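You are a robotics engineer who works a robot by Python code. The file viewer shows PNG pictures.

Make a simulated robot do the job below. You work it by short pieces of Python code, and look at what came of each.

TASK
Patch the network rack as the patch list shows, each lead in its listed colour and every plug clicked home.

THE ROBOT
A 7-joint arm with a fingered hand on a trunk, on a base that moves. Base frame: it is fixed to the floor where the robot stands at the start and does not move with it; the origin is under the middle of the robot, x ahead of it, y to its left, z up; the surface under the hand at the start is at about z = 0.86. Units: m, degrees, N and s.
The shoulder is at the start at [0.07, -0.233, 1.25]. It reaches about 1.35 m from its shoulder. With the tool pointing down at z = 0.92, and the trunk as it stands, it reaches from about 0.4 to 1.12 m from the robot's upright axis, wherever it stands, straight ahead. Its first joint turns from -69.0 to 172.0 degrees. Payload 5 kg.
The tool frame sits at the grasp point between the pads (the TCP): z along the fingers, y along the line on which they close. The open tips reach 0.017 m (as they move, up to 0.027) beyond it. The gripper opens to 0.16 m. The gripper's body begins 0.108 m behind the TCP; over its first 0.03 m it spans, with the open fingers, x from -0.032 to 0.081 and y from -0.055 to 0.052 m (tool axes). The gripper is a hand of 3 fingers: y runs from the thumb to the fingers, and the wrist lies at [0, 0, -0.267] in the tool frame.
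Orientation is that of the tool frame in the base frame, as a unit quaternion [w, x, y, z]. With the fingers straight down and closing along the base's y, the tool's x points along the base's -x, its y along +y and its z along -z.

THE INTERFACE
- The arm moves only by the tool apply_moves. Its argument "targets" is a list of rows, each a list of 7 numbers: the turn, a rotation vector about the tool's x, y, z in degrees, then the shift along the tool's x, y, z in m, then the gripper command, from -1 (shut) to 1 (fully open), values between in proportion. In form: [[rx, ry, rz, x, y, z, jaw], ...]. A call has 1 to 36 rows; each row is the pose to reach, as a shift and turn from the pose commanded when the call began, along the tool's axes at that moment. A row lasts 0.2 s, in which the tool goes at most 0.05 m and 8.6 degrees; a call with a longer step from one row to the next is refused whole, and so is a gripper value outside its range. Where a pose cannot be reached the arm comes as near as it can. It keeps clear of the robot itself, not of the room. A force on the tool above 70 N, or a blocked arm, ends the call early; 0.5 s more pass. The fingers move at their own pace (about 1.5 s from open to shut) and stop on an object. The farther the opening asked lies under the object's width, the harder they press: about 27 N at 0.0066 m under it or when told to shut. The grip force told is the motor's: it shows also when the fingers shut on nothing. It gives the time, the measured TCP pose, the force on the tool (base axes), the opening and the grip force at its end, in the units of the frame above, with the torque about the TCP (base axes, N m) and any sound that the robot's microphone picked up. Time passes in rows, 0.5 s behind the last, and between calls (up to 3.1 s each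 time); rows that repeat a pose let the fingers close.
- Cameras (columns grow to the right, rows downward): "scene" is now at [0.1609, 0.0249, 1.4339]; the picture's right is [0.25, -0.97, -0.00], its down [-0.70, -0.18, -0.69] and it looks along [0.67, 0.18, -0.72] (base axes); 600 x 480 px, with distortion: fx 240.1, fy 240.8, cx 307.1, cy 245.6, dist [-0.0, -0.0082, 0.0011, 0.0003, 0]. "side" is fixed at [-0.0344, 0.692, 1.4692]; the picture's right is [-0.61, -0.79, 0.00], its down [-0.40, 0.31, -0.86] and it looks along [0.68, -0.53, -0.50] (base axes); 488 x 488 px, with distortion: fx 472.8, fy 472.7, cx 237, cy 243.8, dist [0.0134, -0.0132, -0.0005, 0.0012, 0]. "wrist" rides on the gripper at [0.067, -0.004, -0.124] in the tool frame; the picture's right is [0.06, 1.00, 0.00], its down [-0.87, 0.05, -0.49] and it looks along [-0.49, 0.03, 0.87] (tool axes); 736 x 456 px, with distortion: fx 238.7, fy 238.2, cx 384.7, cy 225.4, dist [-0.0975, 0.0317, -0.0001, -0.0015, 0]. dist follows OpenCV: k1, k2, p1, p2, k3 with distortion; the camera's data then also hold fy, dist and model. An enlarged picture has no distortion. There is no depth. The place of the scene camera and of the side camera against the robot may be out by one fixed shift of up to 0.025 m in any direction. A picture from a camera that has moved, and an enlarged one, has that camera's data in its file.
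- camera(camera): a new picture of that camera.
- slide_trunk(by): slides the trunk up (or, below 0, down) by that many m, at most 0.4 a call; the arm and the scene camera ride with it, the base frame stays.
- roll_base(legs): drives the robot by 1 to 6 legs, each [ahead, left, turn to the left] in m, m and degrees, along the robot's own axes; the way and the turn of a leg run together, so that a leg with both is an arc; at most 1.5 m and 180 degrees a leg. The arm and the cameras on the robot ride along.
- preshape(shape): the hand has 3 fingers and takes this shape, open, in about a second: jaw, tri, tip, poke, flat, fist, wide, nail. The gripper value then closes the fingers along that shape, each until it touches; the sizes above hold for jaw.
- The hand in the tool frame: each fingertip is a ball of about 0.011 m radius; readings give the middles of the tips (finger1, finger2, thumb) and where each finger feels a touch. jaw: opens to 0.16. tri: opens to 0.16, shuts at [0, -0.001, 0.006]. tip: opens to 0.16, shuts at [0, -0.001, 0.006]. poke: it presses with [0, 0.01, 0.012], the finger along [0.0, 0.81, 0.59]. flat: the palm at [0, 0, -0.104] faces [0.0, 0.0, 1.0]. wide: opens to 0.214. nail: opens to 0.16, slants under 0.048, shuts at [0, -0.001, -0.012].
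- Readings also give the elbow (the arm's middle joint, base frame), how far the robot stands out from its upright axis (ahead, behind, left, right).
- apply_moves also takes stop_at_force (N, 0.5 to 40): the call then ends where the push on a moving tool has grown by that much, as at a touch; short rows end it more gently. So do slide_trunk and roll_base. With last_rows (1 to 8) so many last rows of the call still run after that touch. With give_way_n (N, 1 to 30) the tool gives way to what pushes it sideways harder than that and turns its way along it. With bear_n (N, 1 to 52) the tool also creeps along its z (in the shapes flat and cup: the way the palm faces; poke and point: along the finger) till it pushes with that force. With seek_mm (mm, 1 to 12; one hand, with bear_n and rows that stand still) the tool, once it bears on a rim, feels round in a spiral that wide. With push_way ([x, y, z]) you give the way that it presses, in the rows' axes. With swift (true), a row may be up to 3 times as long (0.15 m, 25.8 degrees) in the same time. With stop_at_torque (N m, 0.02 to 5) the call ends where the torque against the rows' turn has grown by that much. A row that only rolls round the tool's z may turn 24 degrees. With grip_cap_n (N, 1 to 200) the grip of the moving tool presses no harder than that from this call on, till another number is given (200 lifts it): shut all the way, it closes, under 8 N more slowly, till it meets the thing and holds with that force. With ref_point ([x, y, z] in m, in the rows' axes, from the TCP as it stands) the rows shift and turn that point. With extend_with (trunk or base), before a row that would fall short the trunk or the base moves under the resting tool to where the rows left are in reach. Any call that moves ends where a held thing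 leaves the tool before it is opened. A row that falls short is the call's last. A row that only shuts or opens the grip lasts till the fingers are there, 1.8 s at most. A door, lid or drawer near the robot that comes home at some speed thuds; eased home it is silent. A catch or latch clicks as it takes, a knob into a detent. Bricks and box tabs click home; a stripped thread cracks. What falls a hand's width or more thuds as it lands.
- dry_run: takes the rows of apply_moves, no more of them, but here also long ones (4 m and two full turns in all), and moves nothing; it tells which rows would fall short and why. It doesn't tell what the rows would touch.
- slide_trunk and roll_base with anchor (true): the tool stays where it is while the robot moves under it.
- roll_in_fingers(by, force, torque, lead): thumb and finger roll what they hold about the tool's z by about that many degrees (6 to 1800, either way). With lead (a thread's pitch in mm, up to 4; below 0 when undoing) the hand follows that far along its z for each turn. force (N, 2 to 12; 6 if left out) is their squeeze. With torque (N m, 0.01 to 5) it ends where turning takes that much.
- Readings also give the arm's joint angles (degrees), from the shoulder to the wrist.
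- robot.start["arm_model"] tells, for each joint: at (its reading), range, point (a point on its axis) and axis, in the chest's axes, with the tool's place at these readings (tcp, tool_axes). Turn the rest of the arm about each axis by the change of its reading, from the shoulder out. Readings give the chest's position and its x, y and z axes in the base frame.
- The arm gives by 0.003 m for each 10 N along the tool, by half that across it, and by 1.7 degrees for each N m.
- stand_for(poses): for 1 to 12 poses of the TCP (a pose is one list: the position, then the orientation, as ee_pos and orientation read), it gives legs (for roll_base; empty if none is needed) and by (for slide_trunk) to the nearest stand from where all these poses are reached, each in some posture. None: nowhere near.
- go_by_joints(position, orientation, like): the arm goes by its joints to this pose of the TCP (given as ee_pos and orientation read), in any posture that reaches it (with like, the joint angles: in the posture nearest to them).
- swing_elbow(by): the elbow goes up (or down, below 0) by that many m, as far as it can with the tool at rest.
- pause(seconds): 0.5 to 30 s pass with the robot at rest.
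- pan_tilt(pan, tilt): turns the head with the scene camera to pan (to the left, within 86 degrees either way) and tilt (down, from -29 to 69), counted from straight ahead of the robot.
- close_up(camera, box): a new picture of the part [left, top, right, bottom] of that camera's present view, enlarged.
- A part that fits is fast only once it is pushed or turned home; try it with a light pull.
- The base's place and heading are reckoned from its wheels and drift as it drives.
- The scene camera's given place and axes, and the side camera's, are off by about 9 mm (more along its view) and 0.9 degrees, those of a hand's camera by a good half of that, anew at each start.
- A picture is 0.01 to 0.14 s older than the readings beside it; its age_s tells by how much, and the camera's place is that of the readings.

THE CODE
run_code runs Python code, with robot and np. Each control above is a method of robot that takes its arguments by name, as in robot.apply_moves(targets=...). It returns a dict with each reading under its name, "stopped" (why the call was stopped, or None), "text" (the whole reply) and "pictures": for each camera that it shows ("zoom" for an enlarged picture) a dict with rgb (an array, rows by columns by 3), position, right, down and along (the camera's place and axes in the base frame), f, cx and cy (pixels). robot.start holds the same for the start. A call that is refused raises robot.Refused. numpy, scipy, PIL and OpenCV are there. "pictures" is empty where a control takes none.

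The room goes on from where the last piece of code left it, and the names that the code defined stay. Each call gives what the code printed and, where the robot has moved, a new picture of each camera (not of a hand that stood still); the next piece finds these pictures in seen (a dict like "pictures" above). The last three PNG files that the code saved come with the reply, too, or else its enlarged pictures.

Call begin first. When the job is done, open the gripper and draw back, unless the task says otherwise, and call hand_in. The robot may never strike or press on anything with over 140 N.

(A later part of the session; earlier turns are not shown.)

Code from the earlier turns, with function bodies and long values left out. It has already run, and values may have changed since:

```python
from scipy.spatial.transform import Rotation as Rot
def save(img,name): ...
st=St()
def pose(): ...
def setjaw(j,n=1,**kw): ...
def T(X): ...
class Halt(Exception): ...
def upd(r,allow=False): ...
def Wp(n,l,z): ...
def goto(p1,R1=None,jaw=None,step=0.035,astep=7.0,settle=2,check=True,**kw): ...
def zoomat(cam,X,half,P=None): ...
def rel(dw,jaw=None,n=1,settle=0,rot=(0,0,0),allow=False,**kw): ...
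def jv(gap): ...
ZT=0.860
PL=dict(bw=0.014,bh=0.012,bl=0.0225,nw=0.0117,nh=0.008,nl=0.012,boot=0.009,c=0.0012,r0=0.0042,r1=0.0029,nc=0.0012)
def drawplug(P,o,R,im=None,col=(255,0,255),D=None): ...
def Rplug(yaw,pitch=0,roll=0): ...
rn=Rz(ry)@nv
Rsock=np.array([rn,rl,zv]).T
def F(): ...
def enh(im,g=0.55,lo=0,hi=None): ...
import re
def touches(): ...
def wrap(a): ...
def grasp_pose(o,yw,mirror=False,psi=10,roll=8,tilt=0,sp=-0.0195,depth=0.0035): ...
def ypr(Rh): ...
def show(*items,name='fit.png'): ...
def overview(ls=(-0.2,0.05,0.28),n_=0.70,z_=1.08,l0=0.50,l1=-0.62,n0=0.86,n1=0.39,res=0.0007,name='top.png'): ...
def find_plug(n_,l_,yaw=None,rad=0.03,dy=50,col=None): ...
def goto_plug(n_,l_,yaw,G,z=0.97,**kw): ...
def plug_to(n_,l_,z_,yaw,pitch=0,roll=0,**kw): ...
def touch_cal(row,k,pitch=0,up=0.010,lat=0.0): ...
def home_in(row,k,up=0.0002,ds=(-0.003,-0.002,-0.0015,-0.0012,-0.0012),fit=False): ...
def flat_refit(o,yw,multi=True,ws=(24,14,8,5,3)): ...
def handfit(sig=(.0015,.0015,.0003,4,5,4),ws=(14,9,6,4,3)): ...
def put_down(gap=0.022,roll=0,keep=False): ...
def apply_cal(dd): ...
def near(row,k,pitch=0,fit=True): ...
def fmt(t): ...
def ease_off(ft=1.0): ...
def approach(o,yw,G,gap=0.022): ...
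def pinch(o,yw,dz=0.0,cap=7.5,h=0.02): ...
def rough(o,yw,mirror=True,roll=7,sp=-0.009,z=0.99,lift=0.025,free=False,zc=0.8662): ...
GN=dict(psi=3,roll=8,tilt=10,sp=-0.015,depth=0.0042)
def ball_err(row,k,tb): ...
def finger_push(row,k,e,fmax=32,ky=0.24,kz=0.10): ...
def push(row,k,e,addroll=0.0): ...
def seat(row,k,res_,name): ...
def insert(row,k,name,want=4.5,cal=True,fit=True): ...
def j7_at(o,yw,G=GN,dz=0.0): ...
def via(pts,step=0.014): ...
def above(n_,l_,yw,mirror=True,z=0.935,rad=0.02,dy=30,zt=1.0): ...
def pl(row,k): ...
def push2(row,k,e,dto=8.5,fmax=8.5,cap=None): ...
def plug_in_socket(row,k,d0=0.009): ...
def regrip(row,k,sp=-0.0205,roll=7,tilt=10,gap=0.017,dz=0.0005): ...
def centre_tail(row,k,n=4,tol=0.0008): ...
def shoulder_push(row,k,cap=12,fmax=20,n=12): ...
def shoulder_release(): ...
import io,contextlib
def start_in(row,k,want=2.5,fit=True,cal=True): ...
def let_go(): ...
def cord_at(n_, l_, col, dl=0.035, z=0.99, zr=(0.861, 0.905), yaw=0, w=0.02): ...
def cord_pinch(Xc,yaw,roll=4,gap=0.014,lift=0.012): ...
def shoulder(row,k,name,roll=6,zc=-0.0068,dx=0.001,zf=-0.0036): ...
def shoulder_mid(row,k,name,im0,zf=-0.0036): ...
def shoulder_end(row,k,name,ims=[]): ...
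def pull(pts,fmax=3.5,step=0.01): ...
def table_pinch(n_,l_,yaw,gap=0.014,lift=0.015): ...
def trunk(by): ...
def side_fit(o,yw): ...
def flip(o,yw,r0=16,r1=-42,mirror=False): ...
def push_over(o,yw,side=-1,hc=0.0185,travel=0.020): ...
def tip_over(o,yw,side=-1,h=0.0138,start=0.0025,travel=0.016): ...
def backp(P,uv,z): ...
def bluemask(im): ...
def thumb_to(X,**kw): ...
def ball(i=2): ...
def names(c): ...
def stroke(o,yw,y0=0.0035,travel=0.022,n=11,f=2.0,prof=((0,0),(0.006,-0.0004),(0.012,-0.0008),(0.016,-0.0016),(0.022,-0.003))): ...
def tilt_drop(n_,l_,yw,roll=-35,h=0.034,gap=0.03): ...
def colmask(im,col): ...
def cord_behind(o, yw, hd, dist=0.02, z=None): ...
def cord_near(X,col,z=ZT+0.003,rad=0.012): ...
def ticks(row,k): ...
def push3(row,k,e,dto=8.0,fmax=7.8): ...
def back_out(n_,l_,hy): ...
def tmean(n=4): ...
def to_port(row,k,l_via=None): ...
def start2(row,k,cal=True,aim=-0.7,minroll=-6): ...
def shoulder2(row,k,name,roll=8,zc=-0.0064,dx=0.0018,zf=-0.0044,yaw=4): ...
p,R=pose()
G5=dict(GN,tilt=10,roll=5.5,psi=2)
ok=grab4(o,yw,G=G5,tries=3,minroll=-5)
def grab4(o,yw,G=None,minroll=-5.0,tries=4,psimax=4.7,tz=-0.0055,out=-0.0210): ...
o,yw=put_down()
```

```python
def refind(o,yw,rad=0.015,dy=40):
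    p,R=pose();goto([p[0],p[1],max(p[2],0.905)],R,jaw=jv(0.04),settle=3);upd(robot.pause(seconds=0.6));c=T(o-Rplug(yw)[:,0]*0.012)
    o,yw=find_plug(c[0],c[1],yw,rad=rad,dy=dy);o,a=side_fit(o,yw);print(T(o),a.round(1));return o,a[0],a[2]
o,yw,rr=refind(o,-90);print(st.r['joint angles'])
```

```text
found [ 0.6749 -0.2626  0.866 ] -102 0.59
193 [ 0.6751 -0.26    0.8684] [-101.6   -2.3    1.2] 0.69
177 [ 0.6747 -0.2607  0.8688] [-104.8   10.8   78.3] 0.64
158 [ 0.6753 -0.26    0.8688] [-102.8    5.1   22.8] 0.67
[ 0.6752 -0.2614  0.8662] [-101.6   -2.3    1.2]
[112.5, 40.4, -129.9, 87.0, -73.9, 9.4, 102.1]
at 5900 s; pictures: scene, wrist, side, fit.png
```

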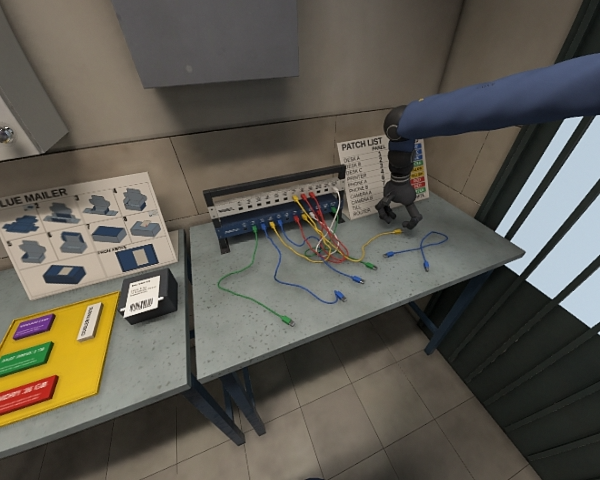

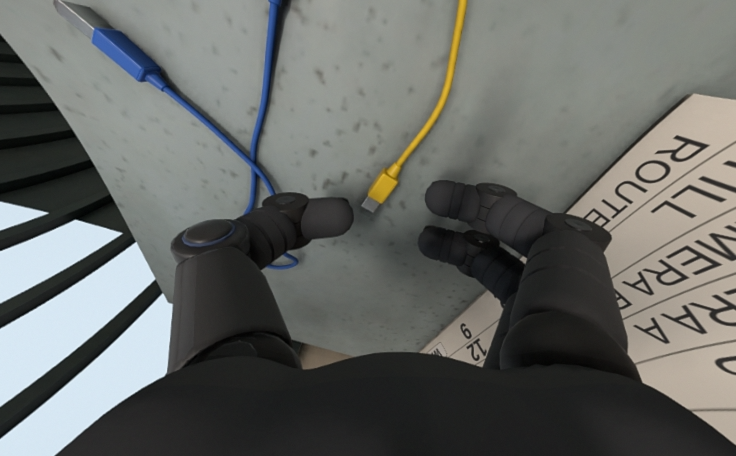

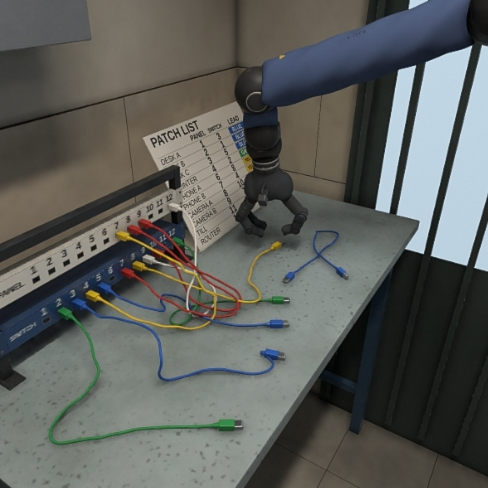

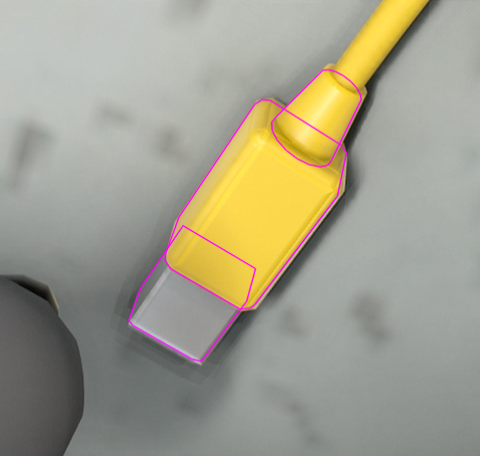

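```python
def grab4(o,yw,G=None,minroll=-5.0,tries=4,psimax=4.7,tz=-0.0055,out=-0.0210):
    G=dict(G or G5)
    for i in range(tries):
        buf=io.StringIO()
        with contextlib.redirect_stdout(buf):
            p,R=grasp_pose(o,yw,**G);p0,R0=pose()
            if p0[2]>0.895: goto([p[0],p[1],min(p0[2],0.93)],R,jaw=jv(0.026),settle=1,grip_cap_n=5)
            o,yw=approach(o,yw,G);t,a=pinch(o,yw)
        tx=buf.getvalue();cl=re.findall(r' closed.*',tx);t=tmean(3)
        ok=all(x is not None for x in t) and minroll<=a[2]<=12 and 8<a[1]<17.5 and st.r['gripper_force']>4.8 and a[0]<psimax and t[2][2]<tz and st.oh[0]<out
        print('== try',i,'OK' if ok else 'bad',a,(st.oh*1000).round(1),len(cl),cl[-1],'->',fmt(t),st.r['gripper_force'],G['sp'])
        if ok or i==tries-1: return ok
        if a[1]>17: G['sp']+=0.0005
        elif st.oh[0]>out: G['sp']-=0.0004
        with contextlib.redirect_stdout(io.StringIO()): o,yw=put_down(keep=a[1]>16);o,yw,rr=refind(o,yw)
        if abs(wrap(2*rr))>40: raise Halt('plug not flat %s'%rr)
ok=grab4(o,yw,G=dict(G5,sp=-0.0154),tries=4);print(ok)
```

```text
== try 0 bad [ 2.1 13.3 -1.8] [-20.4  -0.8   3.5] 1  closed [[9.6, 3.0, -3.2], [-12.2, 4.8, -3.7], [0.7, -8.3, -7.1]] -> [[8.7, 2.8, -0.9], [-9.9, 6.2, -2.1], [-3.0, -8.2, -4.3]] 7.8 -0.0154
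Traceback (most recent call last):
  File "code358", line 17, in <module>
    ok=grab4(o,yw,G=dict(G5,sp=-0.0154),tries=4);print(ok)
  File "code358", line 16, in grab4
    if abs(wrap(2*rr))>40: raise Halt('plug not flat %s'%rr)
                           ^^^^^^^^^^^^^^^^^^^^^^^^^^^^^^^^^
Halt: plug not flat 77.32511963159149
at 5932 s; pictures: scene, wrist, side, fit.png
```

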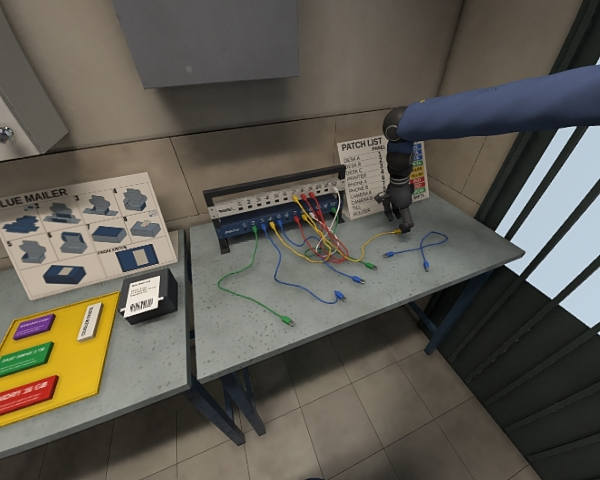

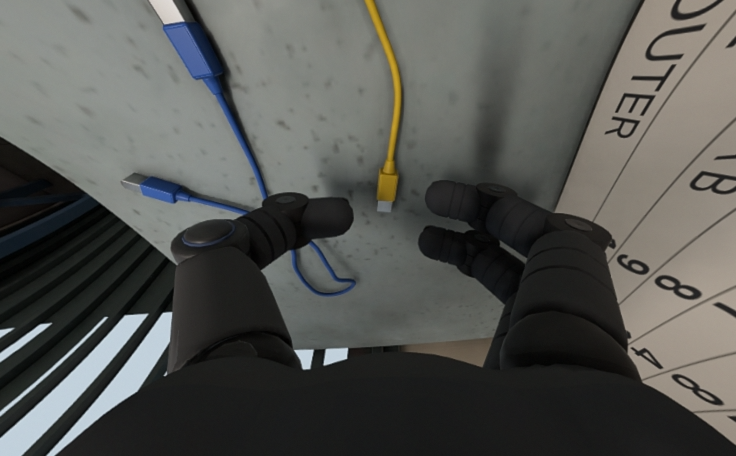

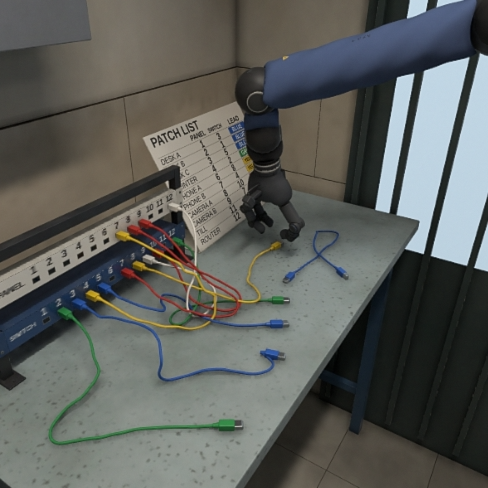

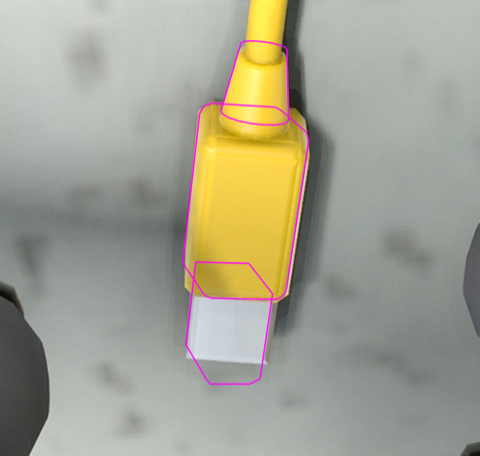

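```python
def reflat(o,yw,rad=0.015,dy=40):
    p,R=pose();goto([p[0],p[1],max(p[2],0.90)],R,jaw=jv(0.036),settle=3);upd(robot.pause(seconds=0.6));c=T(o-Rplug(yw)[:,0]*0.012)
    o,yw=find_plug(c[0],c[1],yw,rad=rad,dy=dy);o,yw,Z=flat_refit(o,yw);show(drawplug(Z,o,Rplug(yw),enh(Z['rgb'],0.7)));return o,yw
def grab4(o,yw,G=None,minroll=-5.0,tries=4,psimax=4.7,tz=-0.0055,out=-0.0208):
    G=dict(G or G5)
    for i in range(tries):
        buf=io.StringIO()
        with contextlib.redirect_stdout(buf):
            p,R=grasp_pose(o,yw,**G);p0,R0=pose()
            if p0[2]>0.895: goto([p[0],p[1],min(p0[2],0.93)],R,jaw=jv(0.026),settle=1,grip_cap_n=5)
            o,yw=approach(o,yw,G);t,a=pinch(o,yw)
        tx=buf.getvalue();cl=re.findall(r' closed.*',tx);t=tmean(3)
        ok=all(x is not None for x in t) and minroll<=a[2]<=12 and 8<a[1]<17.5 and st.r['gripper_force']>4.8 and a[0]<psimax and t[2][2]<tz and st.oh[0]<out
        print('== try',i,'OK' if ok else 'bad',a,(st.oh*1000).round(1),len(cl),cl[-1],'->',fmt(t),st.r['gripper_force'],G['sp'])
        if ok or i==tries-1: return ok
        if a[1]>17: G['sp']+=0.0005
        elif st.oh[0]>out: G['sp']-=0.0004
        with contextlib.redirect_stdout(io.StringIO()): o,yw=put_down(keep=a[1]>16);o,yw=reflat(o,yw)
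o,yw=reflat(Wp(0.675,-0.262,ZT+0.006),-102)
ok=grab4(o,yw,G=dict(G5,sp=-0.0158),tries=4);print(ok)
```

```text
found [ 0.6732 -0.2611  0.866 ] -106 0.62
plug [ 0.6739 -0.2599  0.8667] yaw -104.3 rms 0.74 sc 173 dz 1.7 | == try 0 bad [ 3.9 12.8  5.1] [-20.4   0.2   3.5] 3  closed [[9.0, 3.7, -2.0], [-8.9, 6.7, -1.7], [-1.1, -7.1, -5.0]] -> [[9.0, 3.5, -1.1], [-9.3, 7.1, -1.8], [-3.1, -7.1, -4.1]] 7.2 -0.0158
== try 1 OK [-0.4 14.7 -3.4] [-24.3  -0.9   3.8] 1  closed [[8.8, 0.1, -1.3], [-17.0, 6.0, -4.9], [-0.8, -8.6, -7.3]] -> [[9.1, -0.1, -1.5], [-17.2, 5.9, -3.1], [-2.1, -8.2, -6.0]] 7.6 -0.016200000000000003
True
at 6000 s; pictures: scene, wrist, side, fit.png
```

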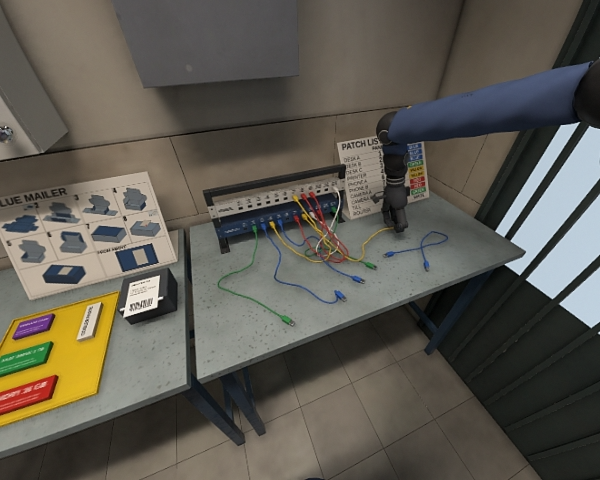

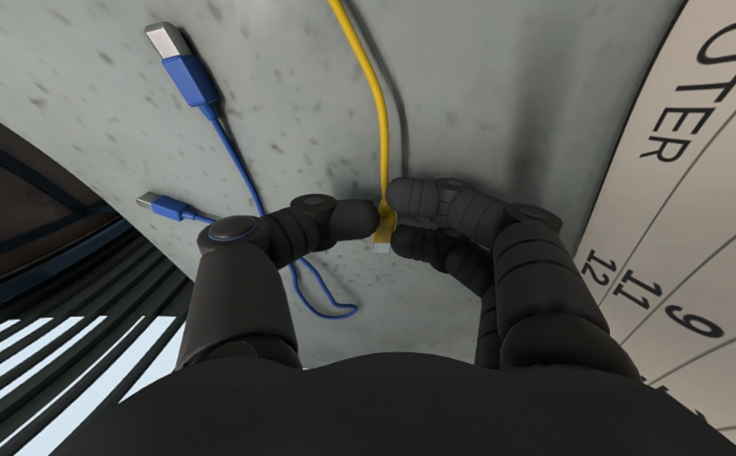

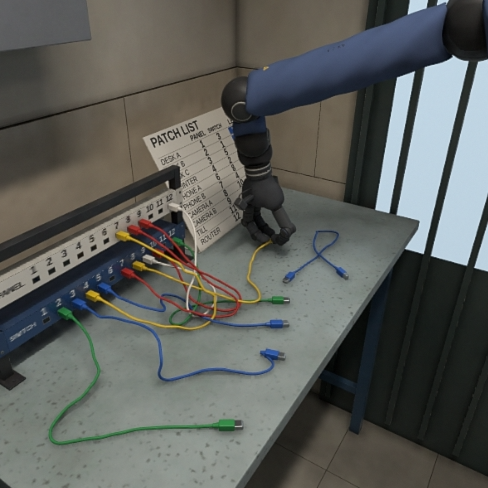

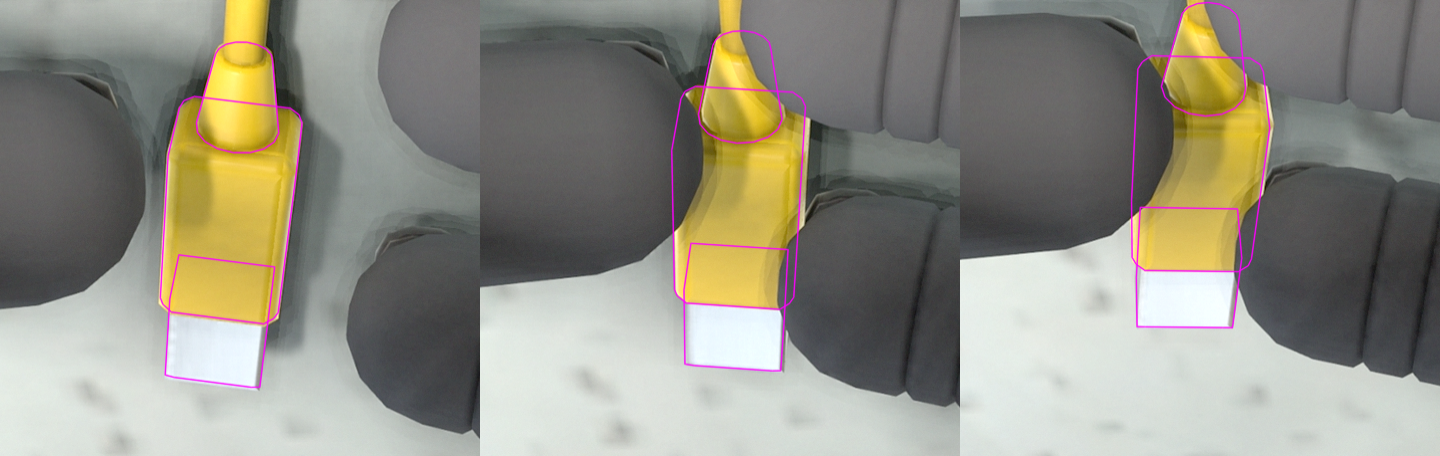

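```python
for w_ in ((0.665,-0.245,0.94,-95),(0.655,-0.17,1.02,-70),(0.66,-0.07,1.075,-40),(0.675,0.03,1.09,-10)):
    plug_to(*w_,step=0.014,astep=5,settle=0,stop_at_force=4);print(F(),fmt(touches()))
upd(robot.pause(seconds=0.6))
```

```text
[-0.3  0.5 -0.7] [[9.1, -0.2, -0.8], [-17.0, 5.1, -1.5], [-2.1, -7.6, -5.3]]
[ 0.5  0.2 -1. ] [[9.0, 0.7, -1.1], [-17.8, 6.1, -2.3], [-2.5, -8.3, -5.5]]
[ 0.   0.  -0.8] [[8.7, 0.7, -0.8], [-17.0, 6.6, -2.6], [-1.8, -7.6, -6.4]]
[0.9 0.3 0.1] [[8.8, 0.3, -0.8], [-16.2, 6.4, -1.7], [-2.3, -8.4, -5.9]]
at 6017 s; pictures: scene, wrist, side
```

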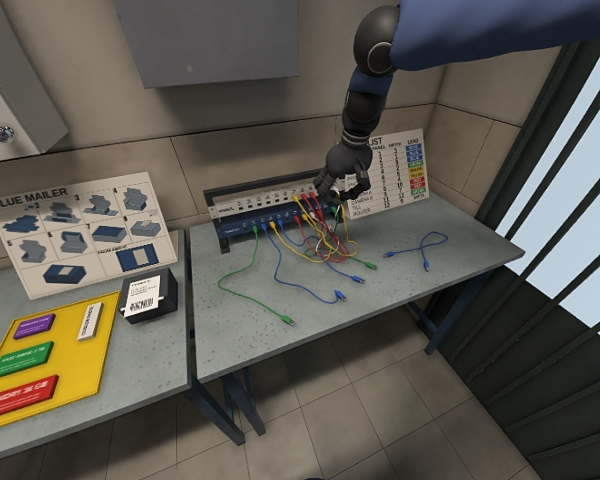

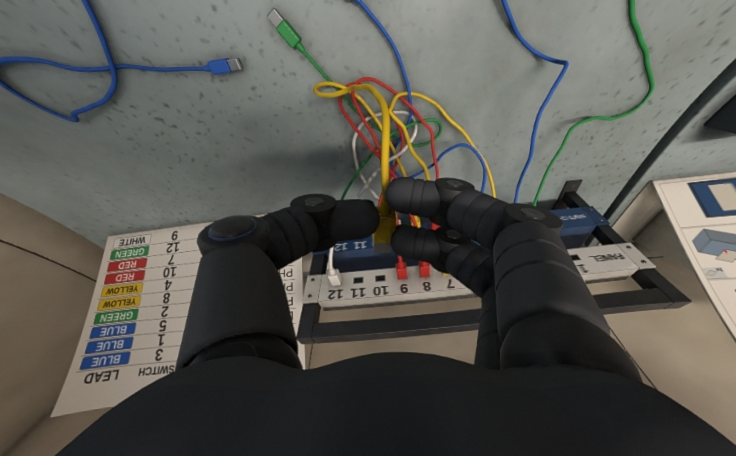

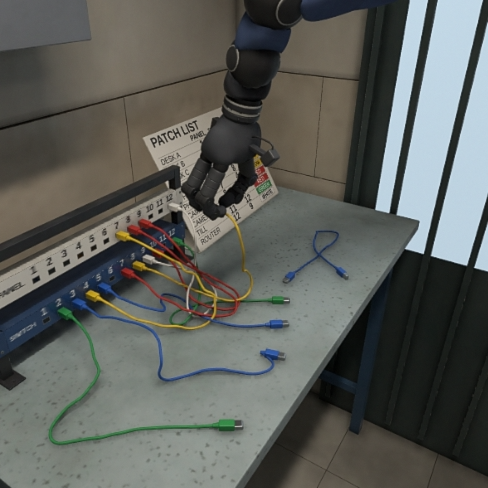

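```python
l6=pl('P',6)[1]
for w_ in ((0.71,0.11,1.07,5),(0.75,l6+0.008,1.048,3),(0.772,l6,1.041,0)):
    plug_to(*w_,step=0.014,astep=5,settle=0,stop_at_force=4);print(F(),fmt(touches()))
plug_to(0.776,l6,1.030,0,step=0.008,settle=2,stop_at_force=5);upd(robot.pause(seconds=0.6));print(F())
print(start2('P',6,aim=-1.5,minroll=-7))
```

```text
[0.1 0.1 0.7] [None, [-18.4, 6.2, -1.8], [-2.8, -8.4, -6.9]]
[0.3 0.2 0.5] [None, [-18.9, 5.8, -1.2], [-1.7, -8.6, -7.5]]
[-0.  -0.1 -0.2] [None, [-19.3, 5.6, -2.4], [-2.9, -8.7, -6.5]]
[ 0.4  0.1 -0.4]
in hand d mm [ 0.5 -0.  -0.2] ypr [-0.6  0.9 -2.8] rms 0.46 score 96 sd [0.2 0.  0.3 0.1 0.3 0.6]
oh [-24.   -1.2   3.4] psi,tilt,roll [-0.5 13.8 -6.3] 3.3 [None, [-5.8, 6.9, 5.1], [-24.2, -7.3, 4.0]]
Traceback (most recent call last):
  File "code361", line 5, in <module>
    print(start2('P',6,aim=-1.5,minroll=-7))
          ~~~~~~^^^^^^^^^^^^^^^^^^^^^^^^^^^
  File "code348", line 3, in start2
    if touches()[0] is None or a[1]<5 or a[2]<minroll: raise Halt('pinch has changed')
                                                       ^^^^^^^^^^^^^^^^^^^^^^^^^^^^^^^
Halt: pinch has changed
at 6027 s; pictures: scene, wrist, side, fit.png
```

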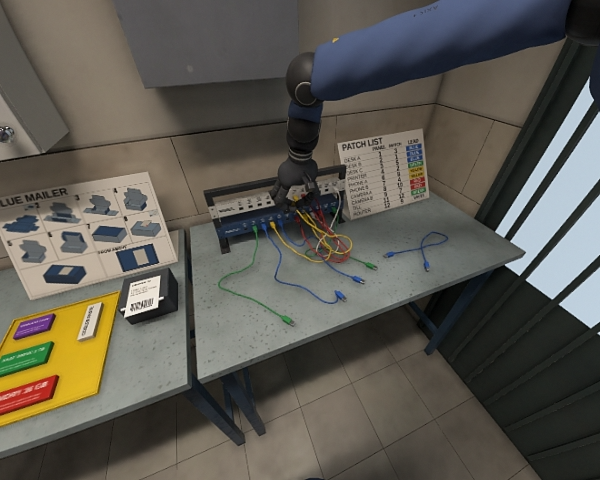

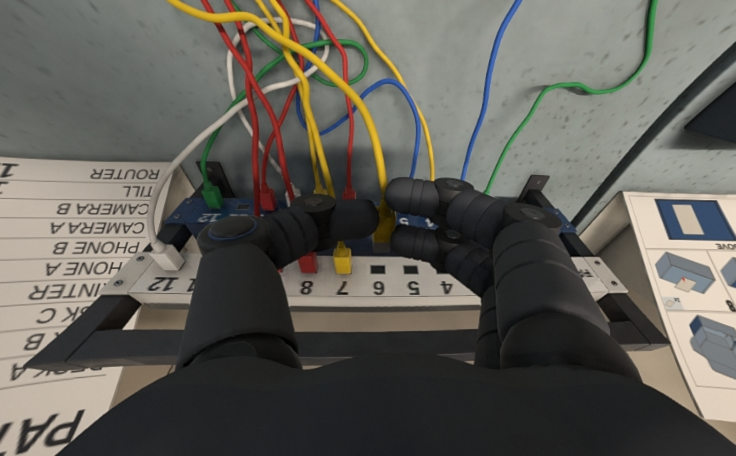

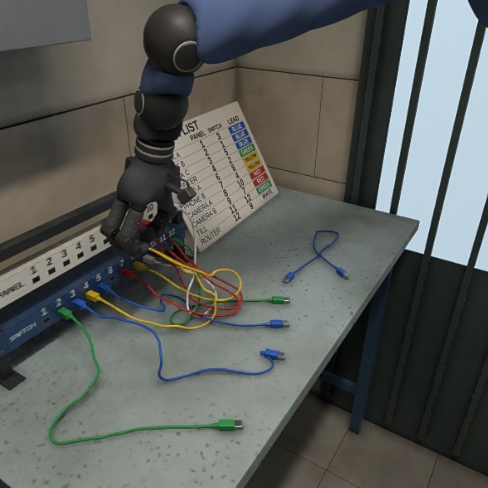

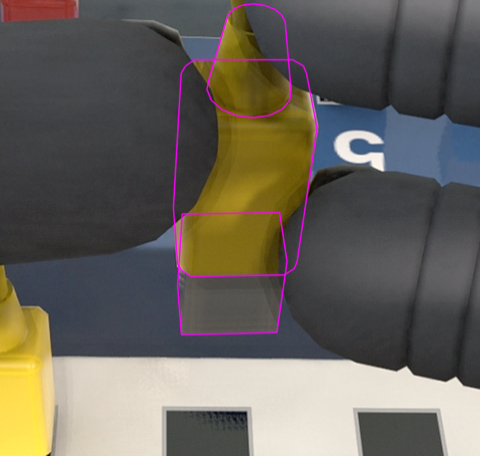

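```python
def start2(row,k,cal=True,aim=-0.7,minroll=-6,need1=True):
    im0=handfit();a=ypr(st.Rh);show(im0)
    if (need1 and touches()[0] is None) or a[1]<5 or a[2]<minroll: raise Halt('pinch has changed')
    with contextlib.redirect_stdout(io.StringIO()):
        if cal: apply_cal(touch_cal(row,k,0,up=0.0,lat=0.0154) if row=='P' else touch_cal(row,k,0,up=0.010))
        e=near(row,k,fit=True)
    print('e',(e*1000).round(1),st.a.round(1),ypr(st.Rh),fmt(touches()))
    if abs(st.a[0])>1.2 or abs(st.a[2]-aim)>1.0:
        p,R=pose();tip=p+R@(st.oh+st.Rh[:,0]*PL['nl']);dR=Rot.from_rotvec(np.radians(Rsock@[aim-st.a[2],0,-st.a[0]])).as_matrix()
        goto(tip-rn*0.001+dR@(p-tip),dR@R,settle=3);upd(robot.pause(seconds=0.5))
        with contextlib.redirect_stdout(io.StringIO()): e=home_in(row,k,ds=(-0.002,-0.0015,-0.0015),fit=False)
        print('e',(e*1000).round(1),st.a.round(1))
    im1=st.im2;show(im0,im1)
    if abs(e[1])>0.0011 or abs(e[2])>0.0012 or abs(st.a).max()>3.8: raise Halt('not centred')
    why=push3(row,k,e);show(im0,im1,ticks(row,k));return why
print(start2('P',6,aim=-2,minroll=-10,need1=False))
```

```text
in hand d mm [ 0.1 -0.  -0.2] ypr [ 0.  -0.  -0.1] rms 0.45 score 97 sd [0.2 0.  0.3 0.1 0.3 0.6]
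oh [-24.   -1.2   3.4] psi,tilt,roll [-0.5 13.8 -6.4] 3.3 [None, [-5.8, 6.9, 5.2], [-24.2, -7.3, 4.0]]
e [-1.9  0.2  0.4] [-0.5 -0.2 -0.3] [-0.1 13.9 -6.8] [None, [-16.4, 6.6, -0.6], [-1.9, -7.8, -6.0]]
e [-2.8 -0.3  0.7] [-0.1 -0.4 -1.8]
-1.7:[-0.1, 0.3, -0.2] -0.5:[0.2, -0.0, -0.2] 0.4:[-0.7, 0.0, -0.1] 1.5:[-0.7, -0.3, 0.2] 2.2:[-2.4, -0.2, -0.2] 3.2:[-3.2, 0.5, 0.7] 4.0:[-4.5, -1.1, 1.0] 5.2:[-4.2, -0.9, 1.5] 5.9:[-6.1, 0.4, 2.5] 6.4:[-8.9, -0.7, 1.6] [[9.1, -0.3, -0.8], [-14.9, 6.1, -0.7], [-4.2, -13.3, -4.2]] force
force
at 6061 s; pictures: scene, wrist, side, fit.png
```

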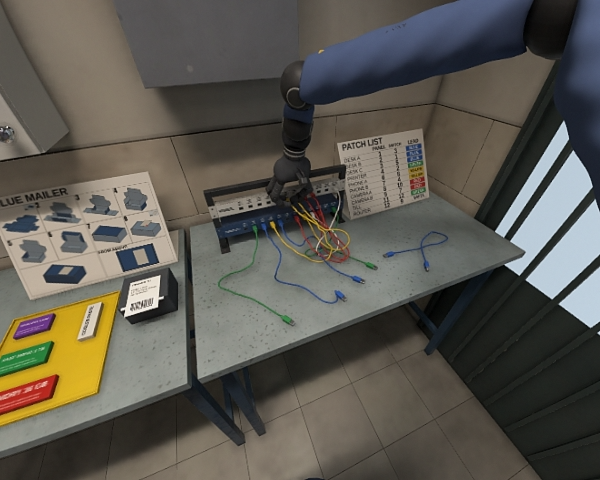

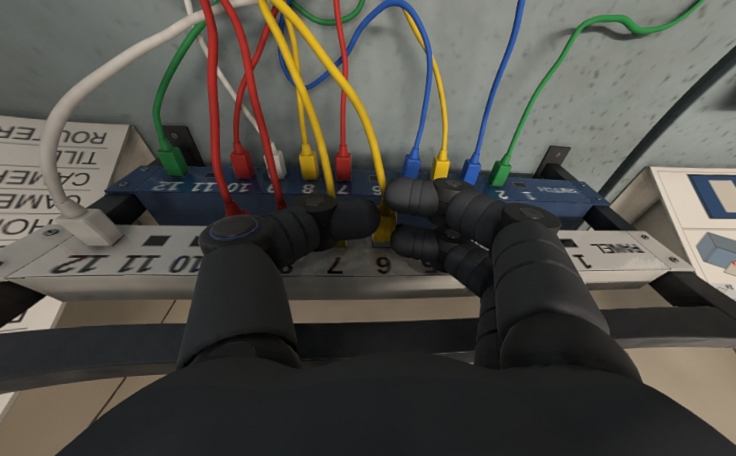

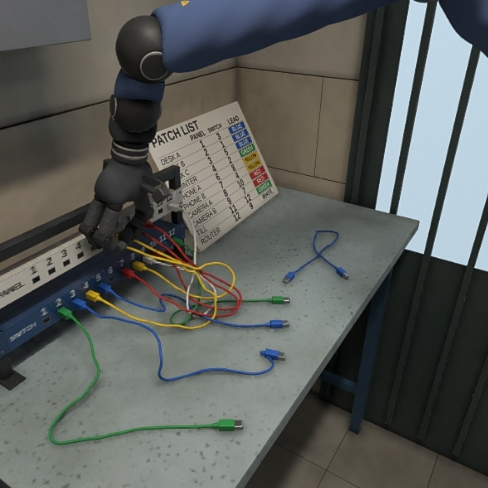

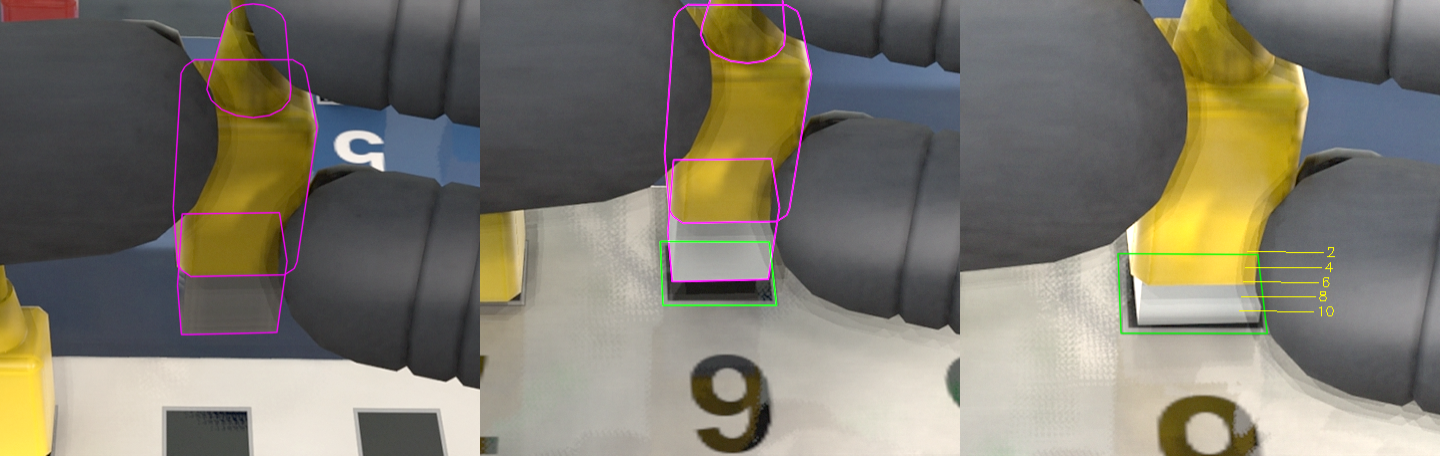

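```python
def roll_push(row,k,droll=-4,steps=3,fmax=10):
    p,R=pose();c=p+R@st.oh;dR=Rot.from_rotvec(np.radians(Rsock@[droll,0,0])).as_matrix()
    goto(c+dR@(p-c),dR@R,astep=1.2,settle=3);f=F();print('rolled',f,fmt(touches()))
    for i in range(steps):
        if f[0]<-fmax: break
        rel(Rsock@[0.0009,np.clip(f[1]*0.00012,-.0003,.0003),np.clip(f[2]*0.0001,-.0002,.0002)],n=2,settle=2);f=F();t=touches();print(f,fmt(t))
        if t[1] is None or t[2] is None: break
    show(ticks(row,k))
roll_push('P',6,steps=2)
```

```text
rolled [-8.   0.9 -0.3] [[8.9, 0.0, -0.6], [-18.1, 5.6, -1.3], [-1.9, -7.5, -6.7]]
[-7.4 -1.2  0.6] [[9.1, -0.4, -0.8], [-14.1, 6.0, -1.0], [-1.6, -8.8, -5.7]]
[-11.    0.5  -0.5] [[8.7, 1.1, -0.8], [-17.8, 5.8, -0.4], [-1.8, -9.0, -6.0]]
at 6065 s; pictures: scene, wrist, side, fit.png
```

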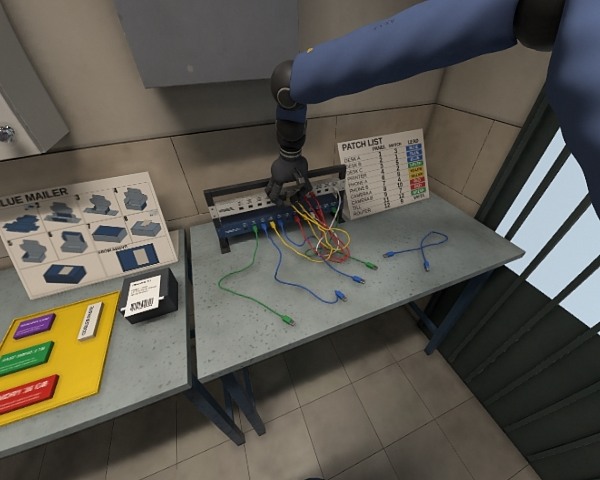

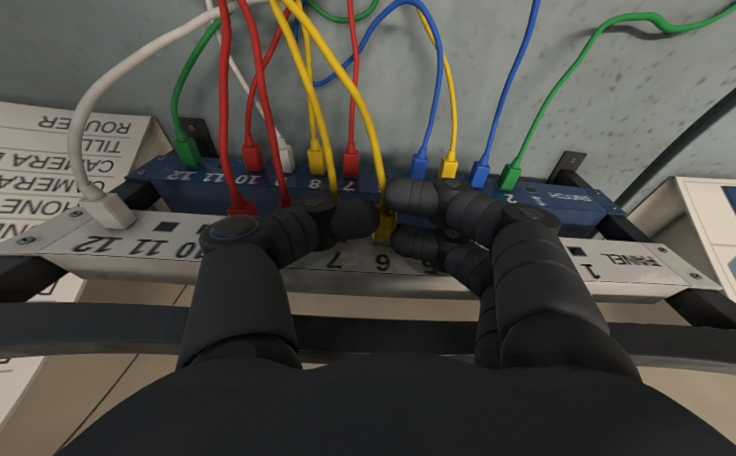

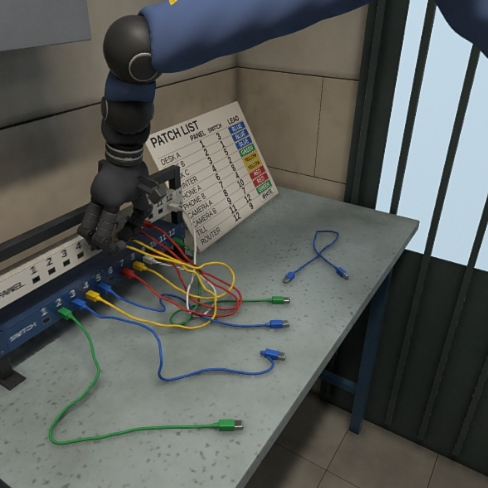

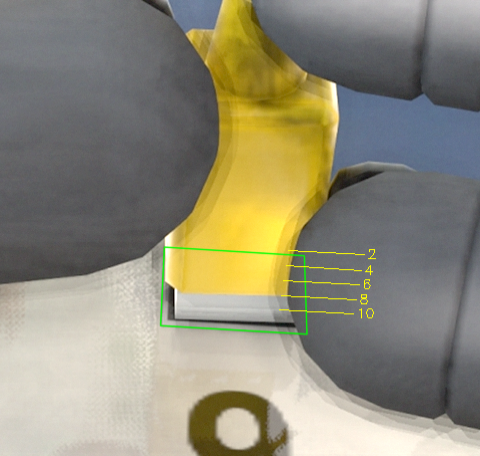

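```python
let_go();shoulder2('P',6,'yellow Y2',roll=9,zc=-0.0062,zf=-0.0042)
```

```text
tail [-28.2   0.   -0.9] dep 8.7
want [-26.4   0.5  -6.2] at [-26.4   0.4  -5.7] [-1.5 -0.4  0.5] [None, None, [-6.0, -13.7, -12.2]]
closed [-0.9 -0.6  0.6] [None, [-11.8, 3.8, -5.9], [-4.7, -10.9, -11.8]]
  tail [-28.6   0.6  -1.9] c [-26.4   0.4  -5.7] [-0.9 -0.6  0.6] [None, [-11.8, 3.8, -5.9], [-4.7, -10.9, -11.8]]
  tail [-28.5   0.1  -1.8] c [-26.6  -0.3  -5. ] [-0.4  0.8  0.1] [None, [-13.5, 3.8, -7.5], [-5.3, -10.2, -12.1]]
  >> heard: snap
[-4.4, -0.2, 0.0] [-5.1, 0.3, -0.6] [-8.3, 0.3, 0.1] [-9.4, 0.4, 0.3] [-11.6, 0.4, 0.0] [-13.3, -0.9, -0.2] [-15.6, 0.5, 0.6] [-17.4, -0.0, 1.3] [-19.1, 0.4, 0.1] [-16.8, -0.1, 1.1] [-17.3, -0.4, 0.8] [-15.6, -0.8, 1.0] [None, [-13.1, 4.3, -6.8], [-2.9, -10.6, -12.3]] True
rack n=11 dt [-0.7 -0.9 -0.5] rms 0.13 | depth 13.8 [-0.1  0. ] [-1.4  4.7 -1.8] rms 0.66 sc 134
OK ['S12', 'S10', 'S5', 'S9', 'S8', 'P12', 'S7', 'P9', 'S4', 'P8', 'P7', 'S3', 'S2', 'P6']
at 6104 s; pictures: scene, wrist, side, fit.png
```

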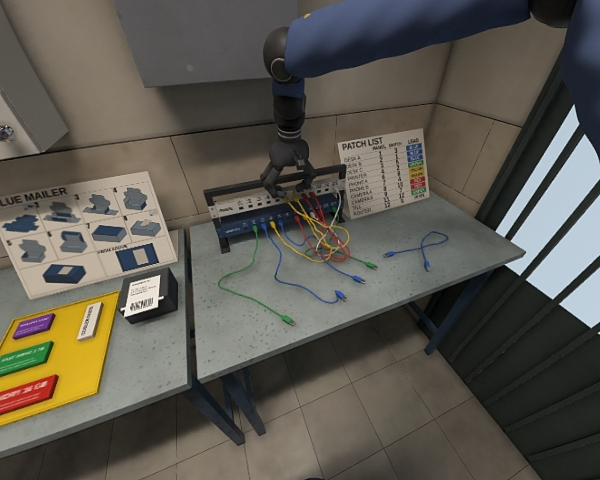

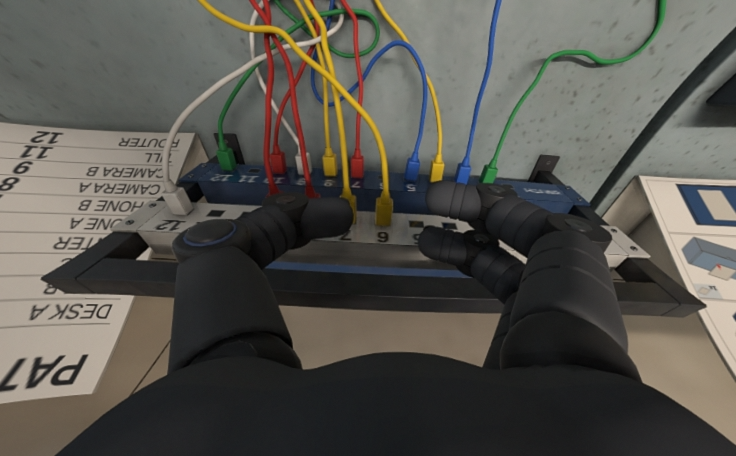

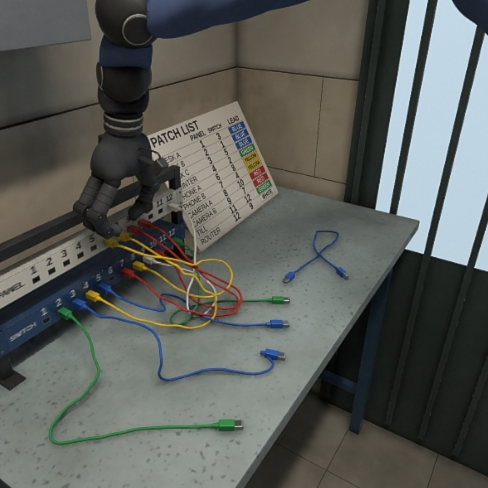

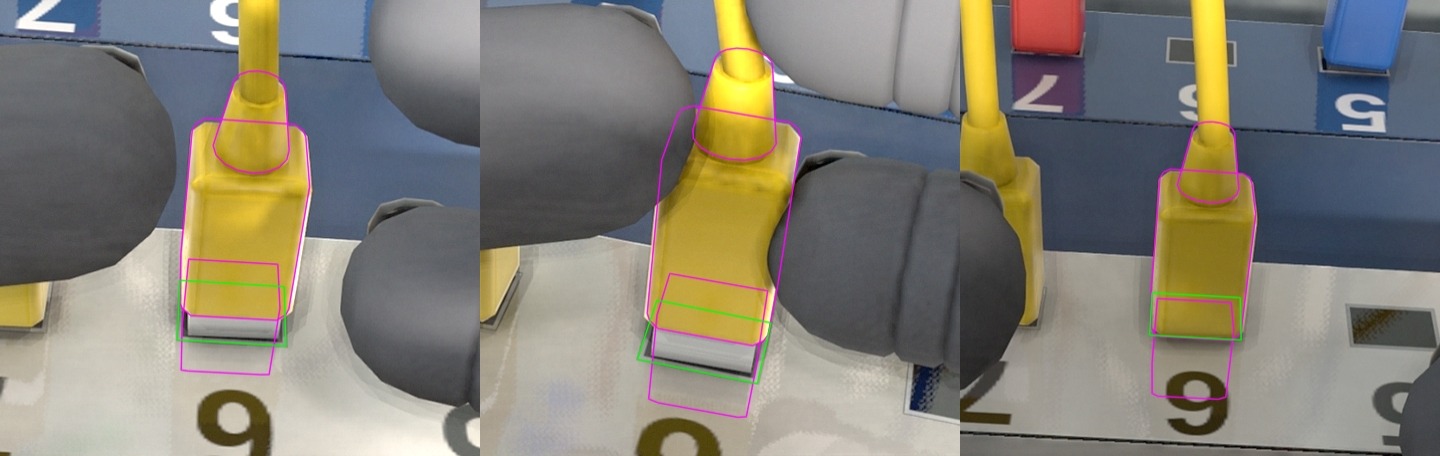

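```python
p,R=pose();goto(Wp(0.74,0.13,1.12),R,settle=0);goto(Wp(0.56,-0.03,1.10),R,settle=0)
st.col='green'
o,yw=above(0.562,-0.056,-150,mirror=True,z=0.96,zt=1.08)
o,a_=side_fit(o,yw);print(T(o),a_)
```

```text
found [ 0.558  -0.0573  0.866 ] -148 0.59
plug [ 0.5574 -0.057   0.8653] yaw -149.4 rms 0.91 sc 133 dz -3.0 | 125 [ 0.5571 -0.0572  0.8667] [-149.6    5.2    4.2] 0.57
102 [ 0.5578 -0.0572  0.8664] [-148.9    5.9  -78.3] 0.70
96 [ 0.5576 -0.0568  0.8665] [-149.9    6.9   83.9] 0.65
[ 0.5573 -0.0571  0.8663] [-149.5718    5.214     4.166 ]
at 6116 s; pictures: scene, wrist, side, fit.png
```

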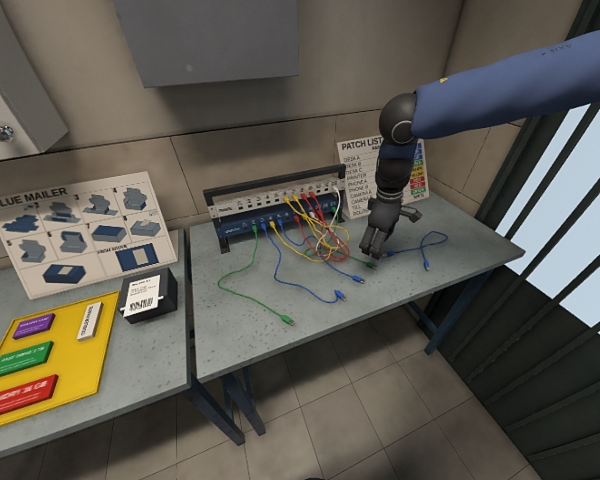

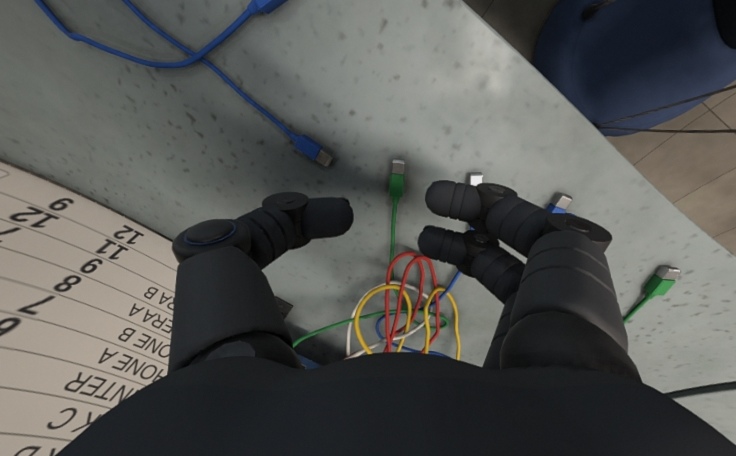

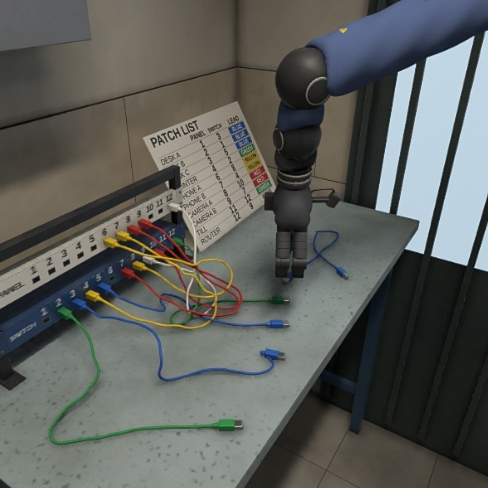

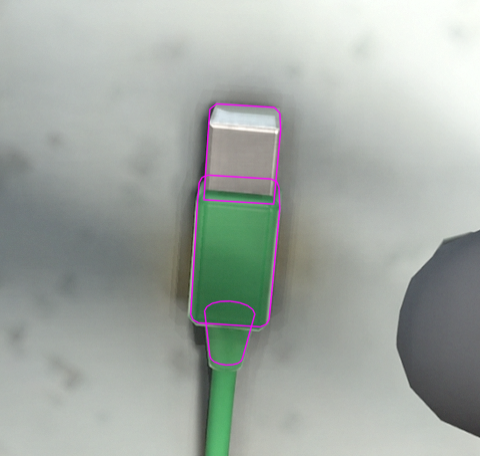

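```python
rough(o,yw,mirror=True,roll=7,lift=0.025)
for w_ in ((0.575,-0.10,0.897,-128),(0.63,-0.14,0.897,-105),(0.665,-0.18,0.895,-95)):
    plug_to(*w_,step=0.012,astep=5,settle=1,stop_at_force=4);print(F(),fmt(touches()))
upd(robot.pause(seconds=0.5));save(enh(zoomat('side',Wp(0.70,0.0,0.92),95)['rgb'],0.8),'z.png')
```

```text
plug [ 0.5568 -0.0576  0.8653] yaw -150.0 rms 1.10 sc 153 dz -2.1 | plug [ 0.5577 -0.0578  0.8653] yaw -149.9 rms 1.11 sc 173 dz -1.9 | closed z 0.8655 [[12.8, 5.6, -1.7], [-13.7, 4.8, -5.9], [-1.9, -9.3, -3.7]]
lifted 4.7 [[12.4, 3.9, -1.7], [-13.1, 5.2, -3.2], [-3.1, -9.8, -3.0]]
[-0.2  0.3 -0.2] [[11.7, 4.1, -1.9], [-12.9, 4.8, -3.5], [-2.9, -9.0, -2.5]]
[-0.2 -0.3 -0.9] [[12.1, 5.1, -0.9], [-14.4, 5.4, -1.4], [-3.1, -7.3, -2.0]]
[-0.3  1.  -0.7] [[12.3, 3.4, -1.7], [-14.8, 5.4, -1.6], [-2.7, -8.7, -2.2]]
at 6140 s; pictures: scene, wrist, side, fit.png, z.png
```

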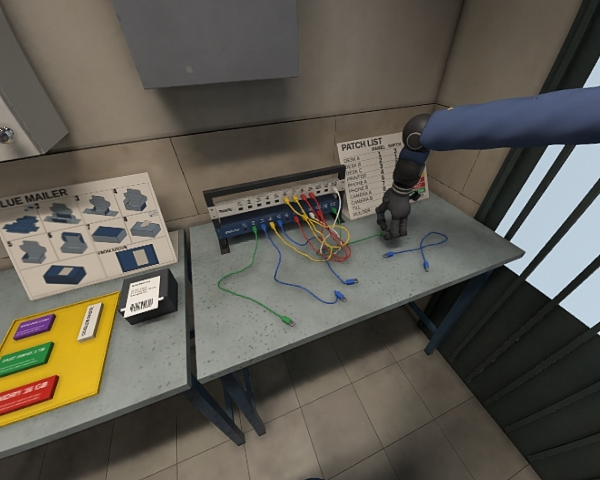

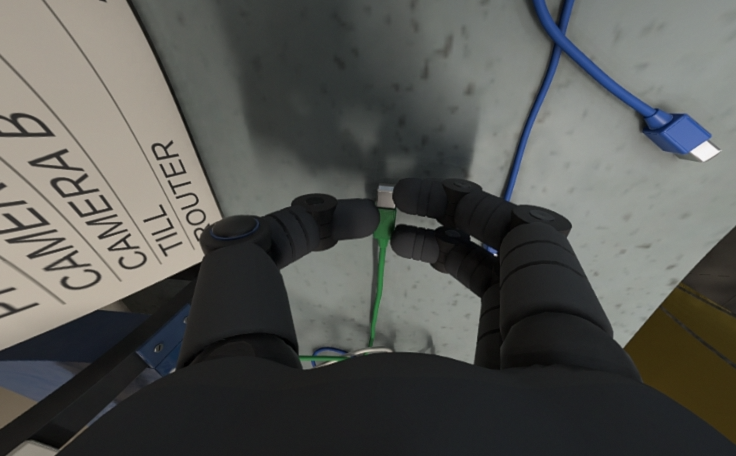

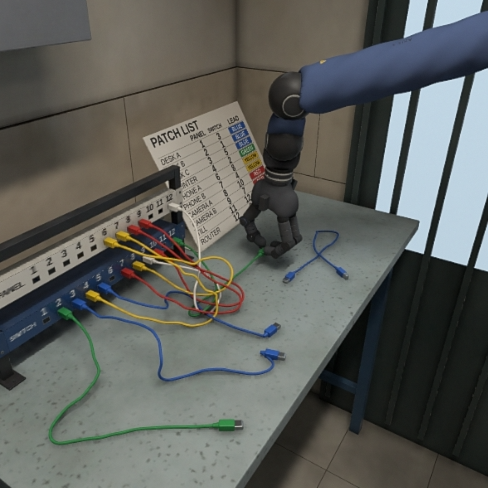

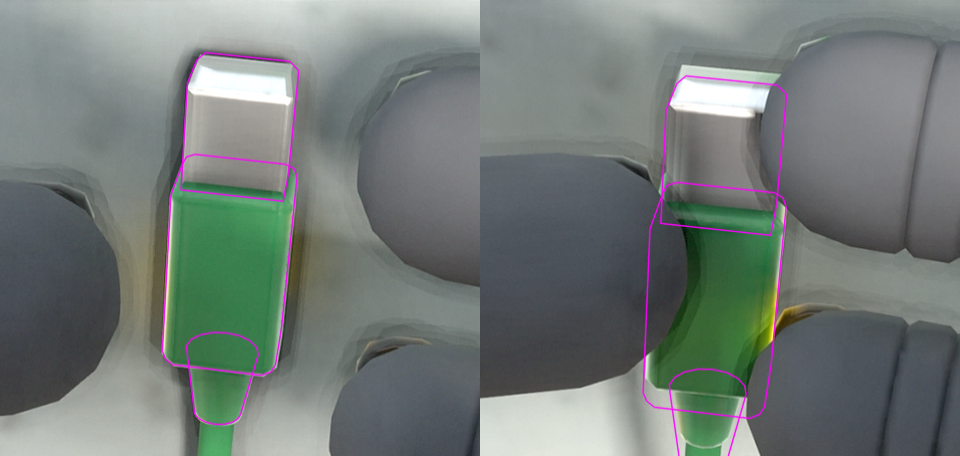

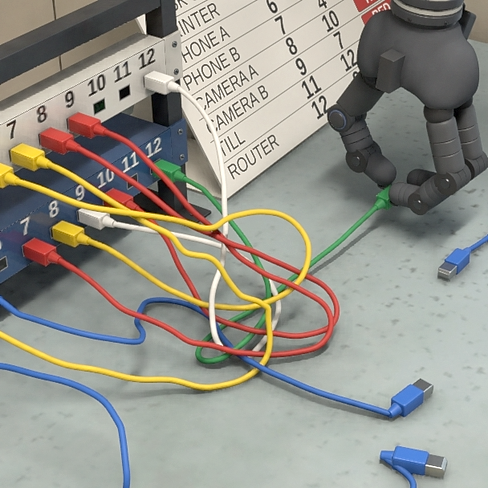

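```python
for w_ in ((0.68,-0.21,0.895,-90),(0.69,-0.235,0.895,-87),(0.70,-0.26,0.895,-85)):
    plug_to(*w_,step=0.008,astep=5,settle=2,stop_at_force=4);f_=F();print(f_,fmt(touches()))
    if np.linalg.norm(f_)>2.6: break
upd(robot.pause(seconds=0.5));print(F());save(enh(zoomat('side',Wp(0.70,0.0,0.92),95)['rgb'],0.8),'z.png')
```

```text
[-0.1  0.4 -0.4] [[11.6, 4.1, -1.5], [-14.3, 5.6, -2.1], [-2.2, -9.3, -1.6]]
[ 0.1  0.5 -0.1] [[12.0, 3.4, -2.1], [-13.8, 5.7, -2.3], [-2.9, -7.7, -1.3]]
[-0.1  1.   0.2] [[12.2, 5.1, -2.3], [-13.7, 6.5, -1.9], [-2.7, -8.0, -1.7]]
[ 0.   1.1 -0.2]
at 6147 s; pictures: scene, wrist, side, z.png
```

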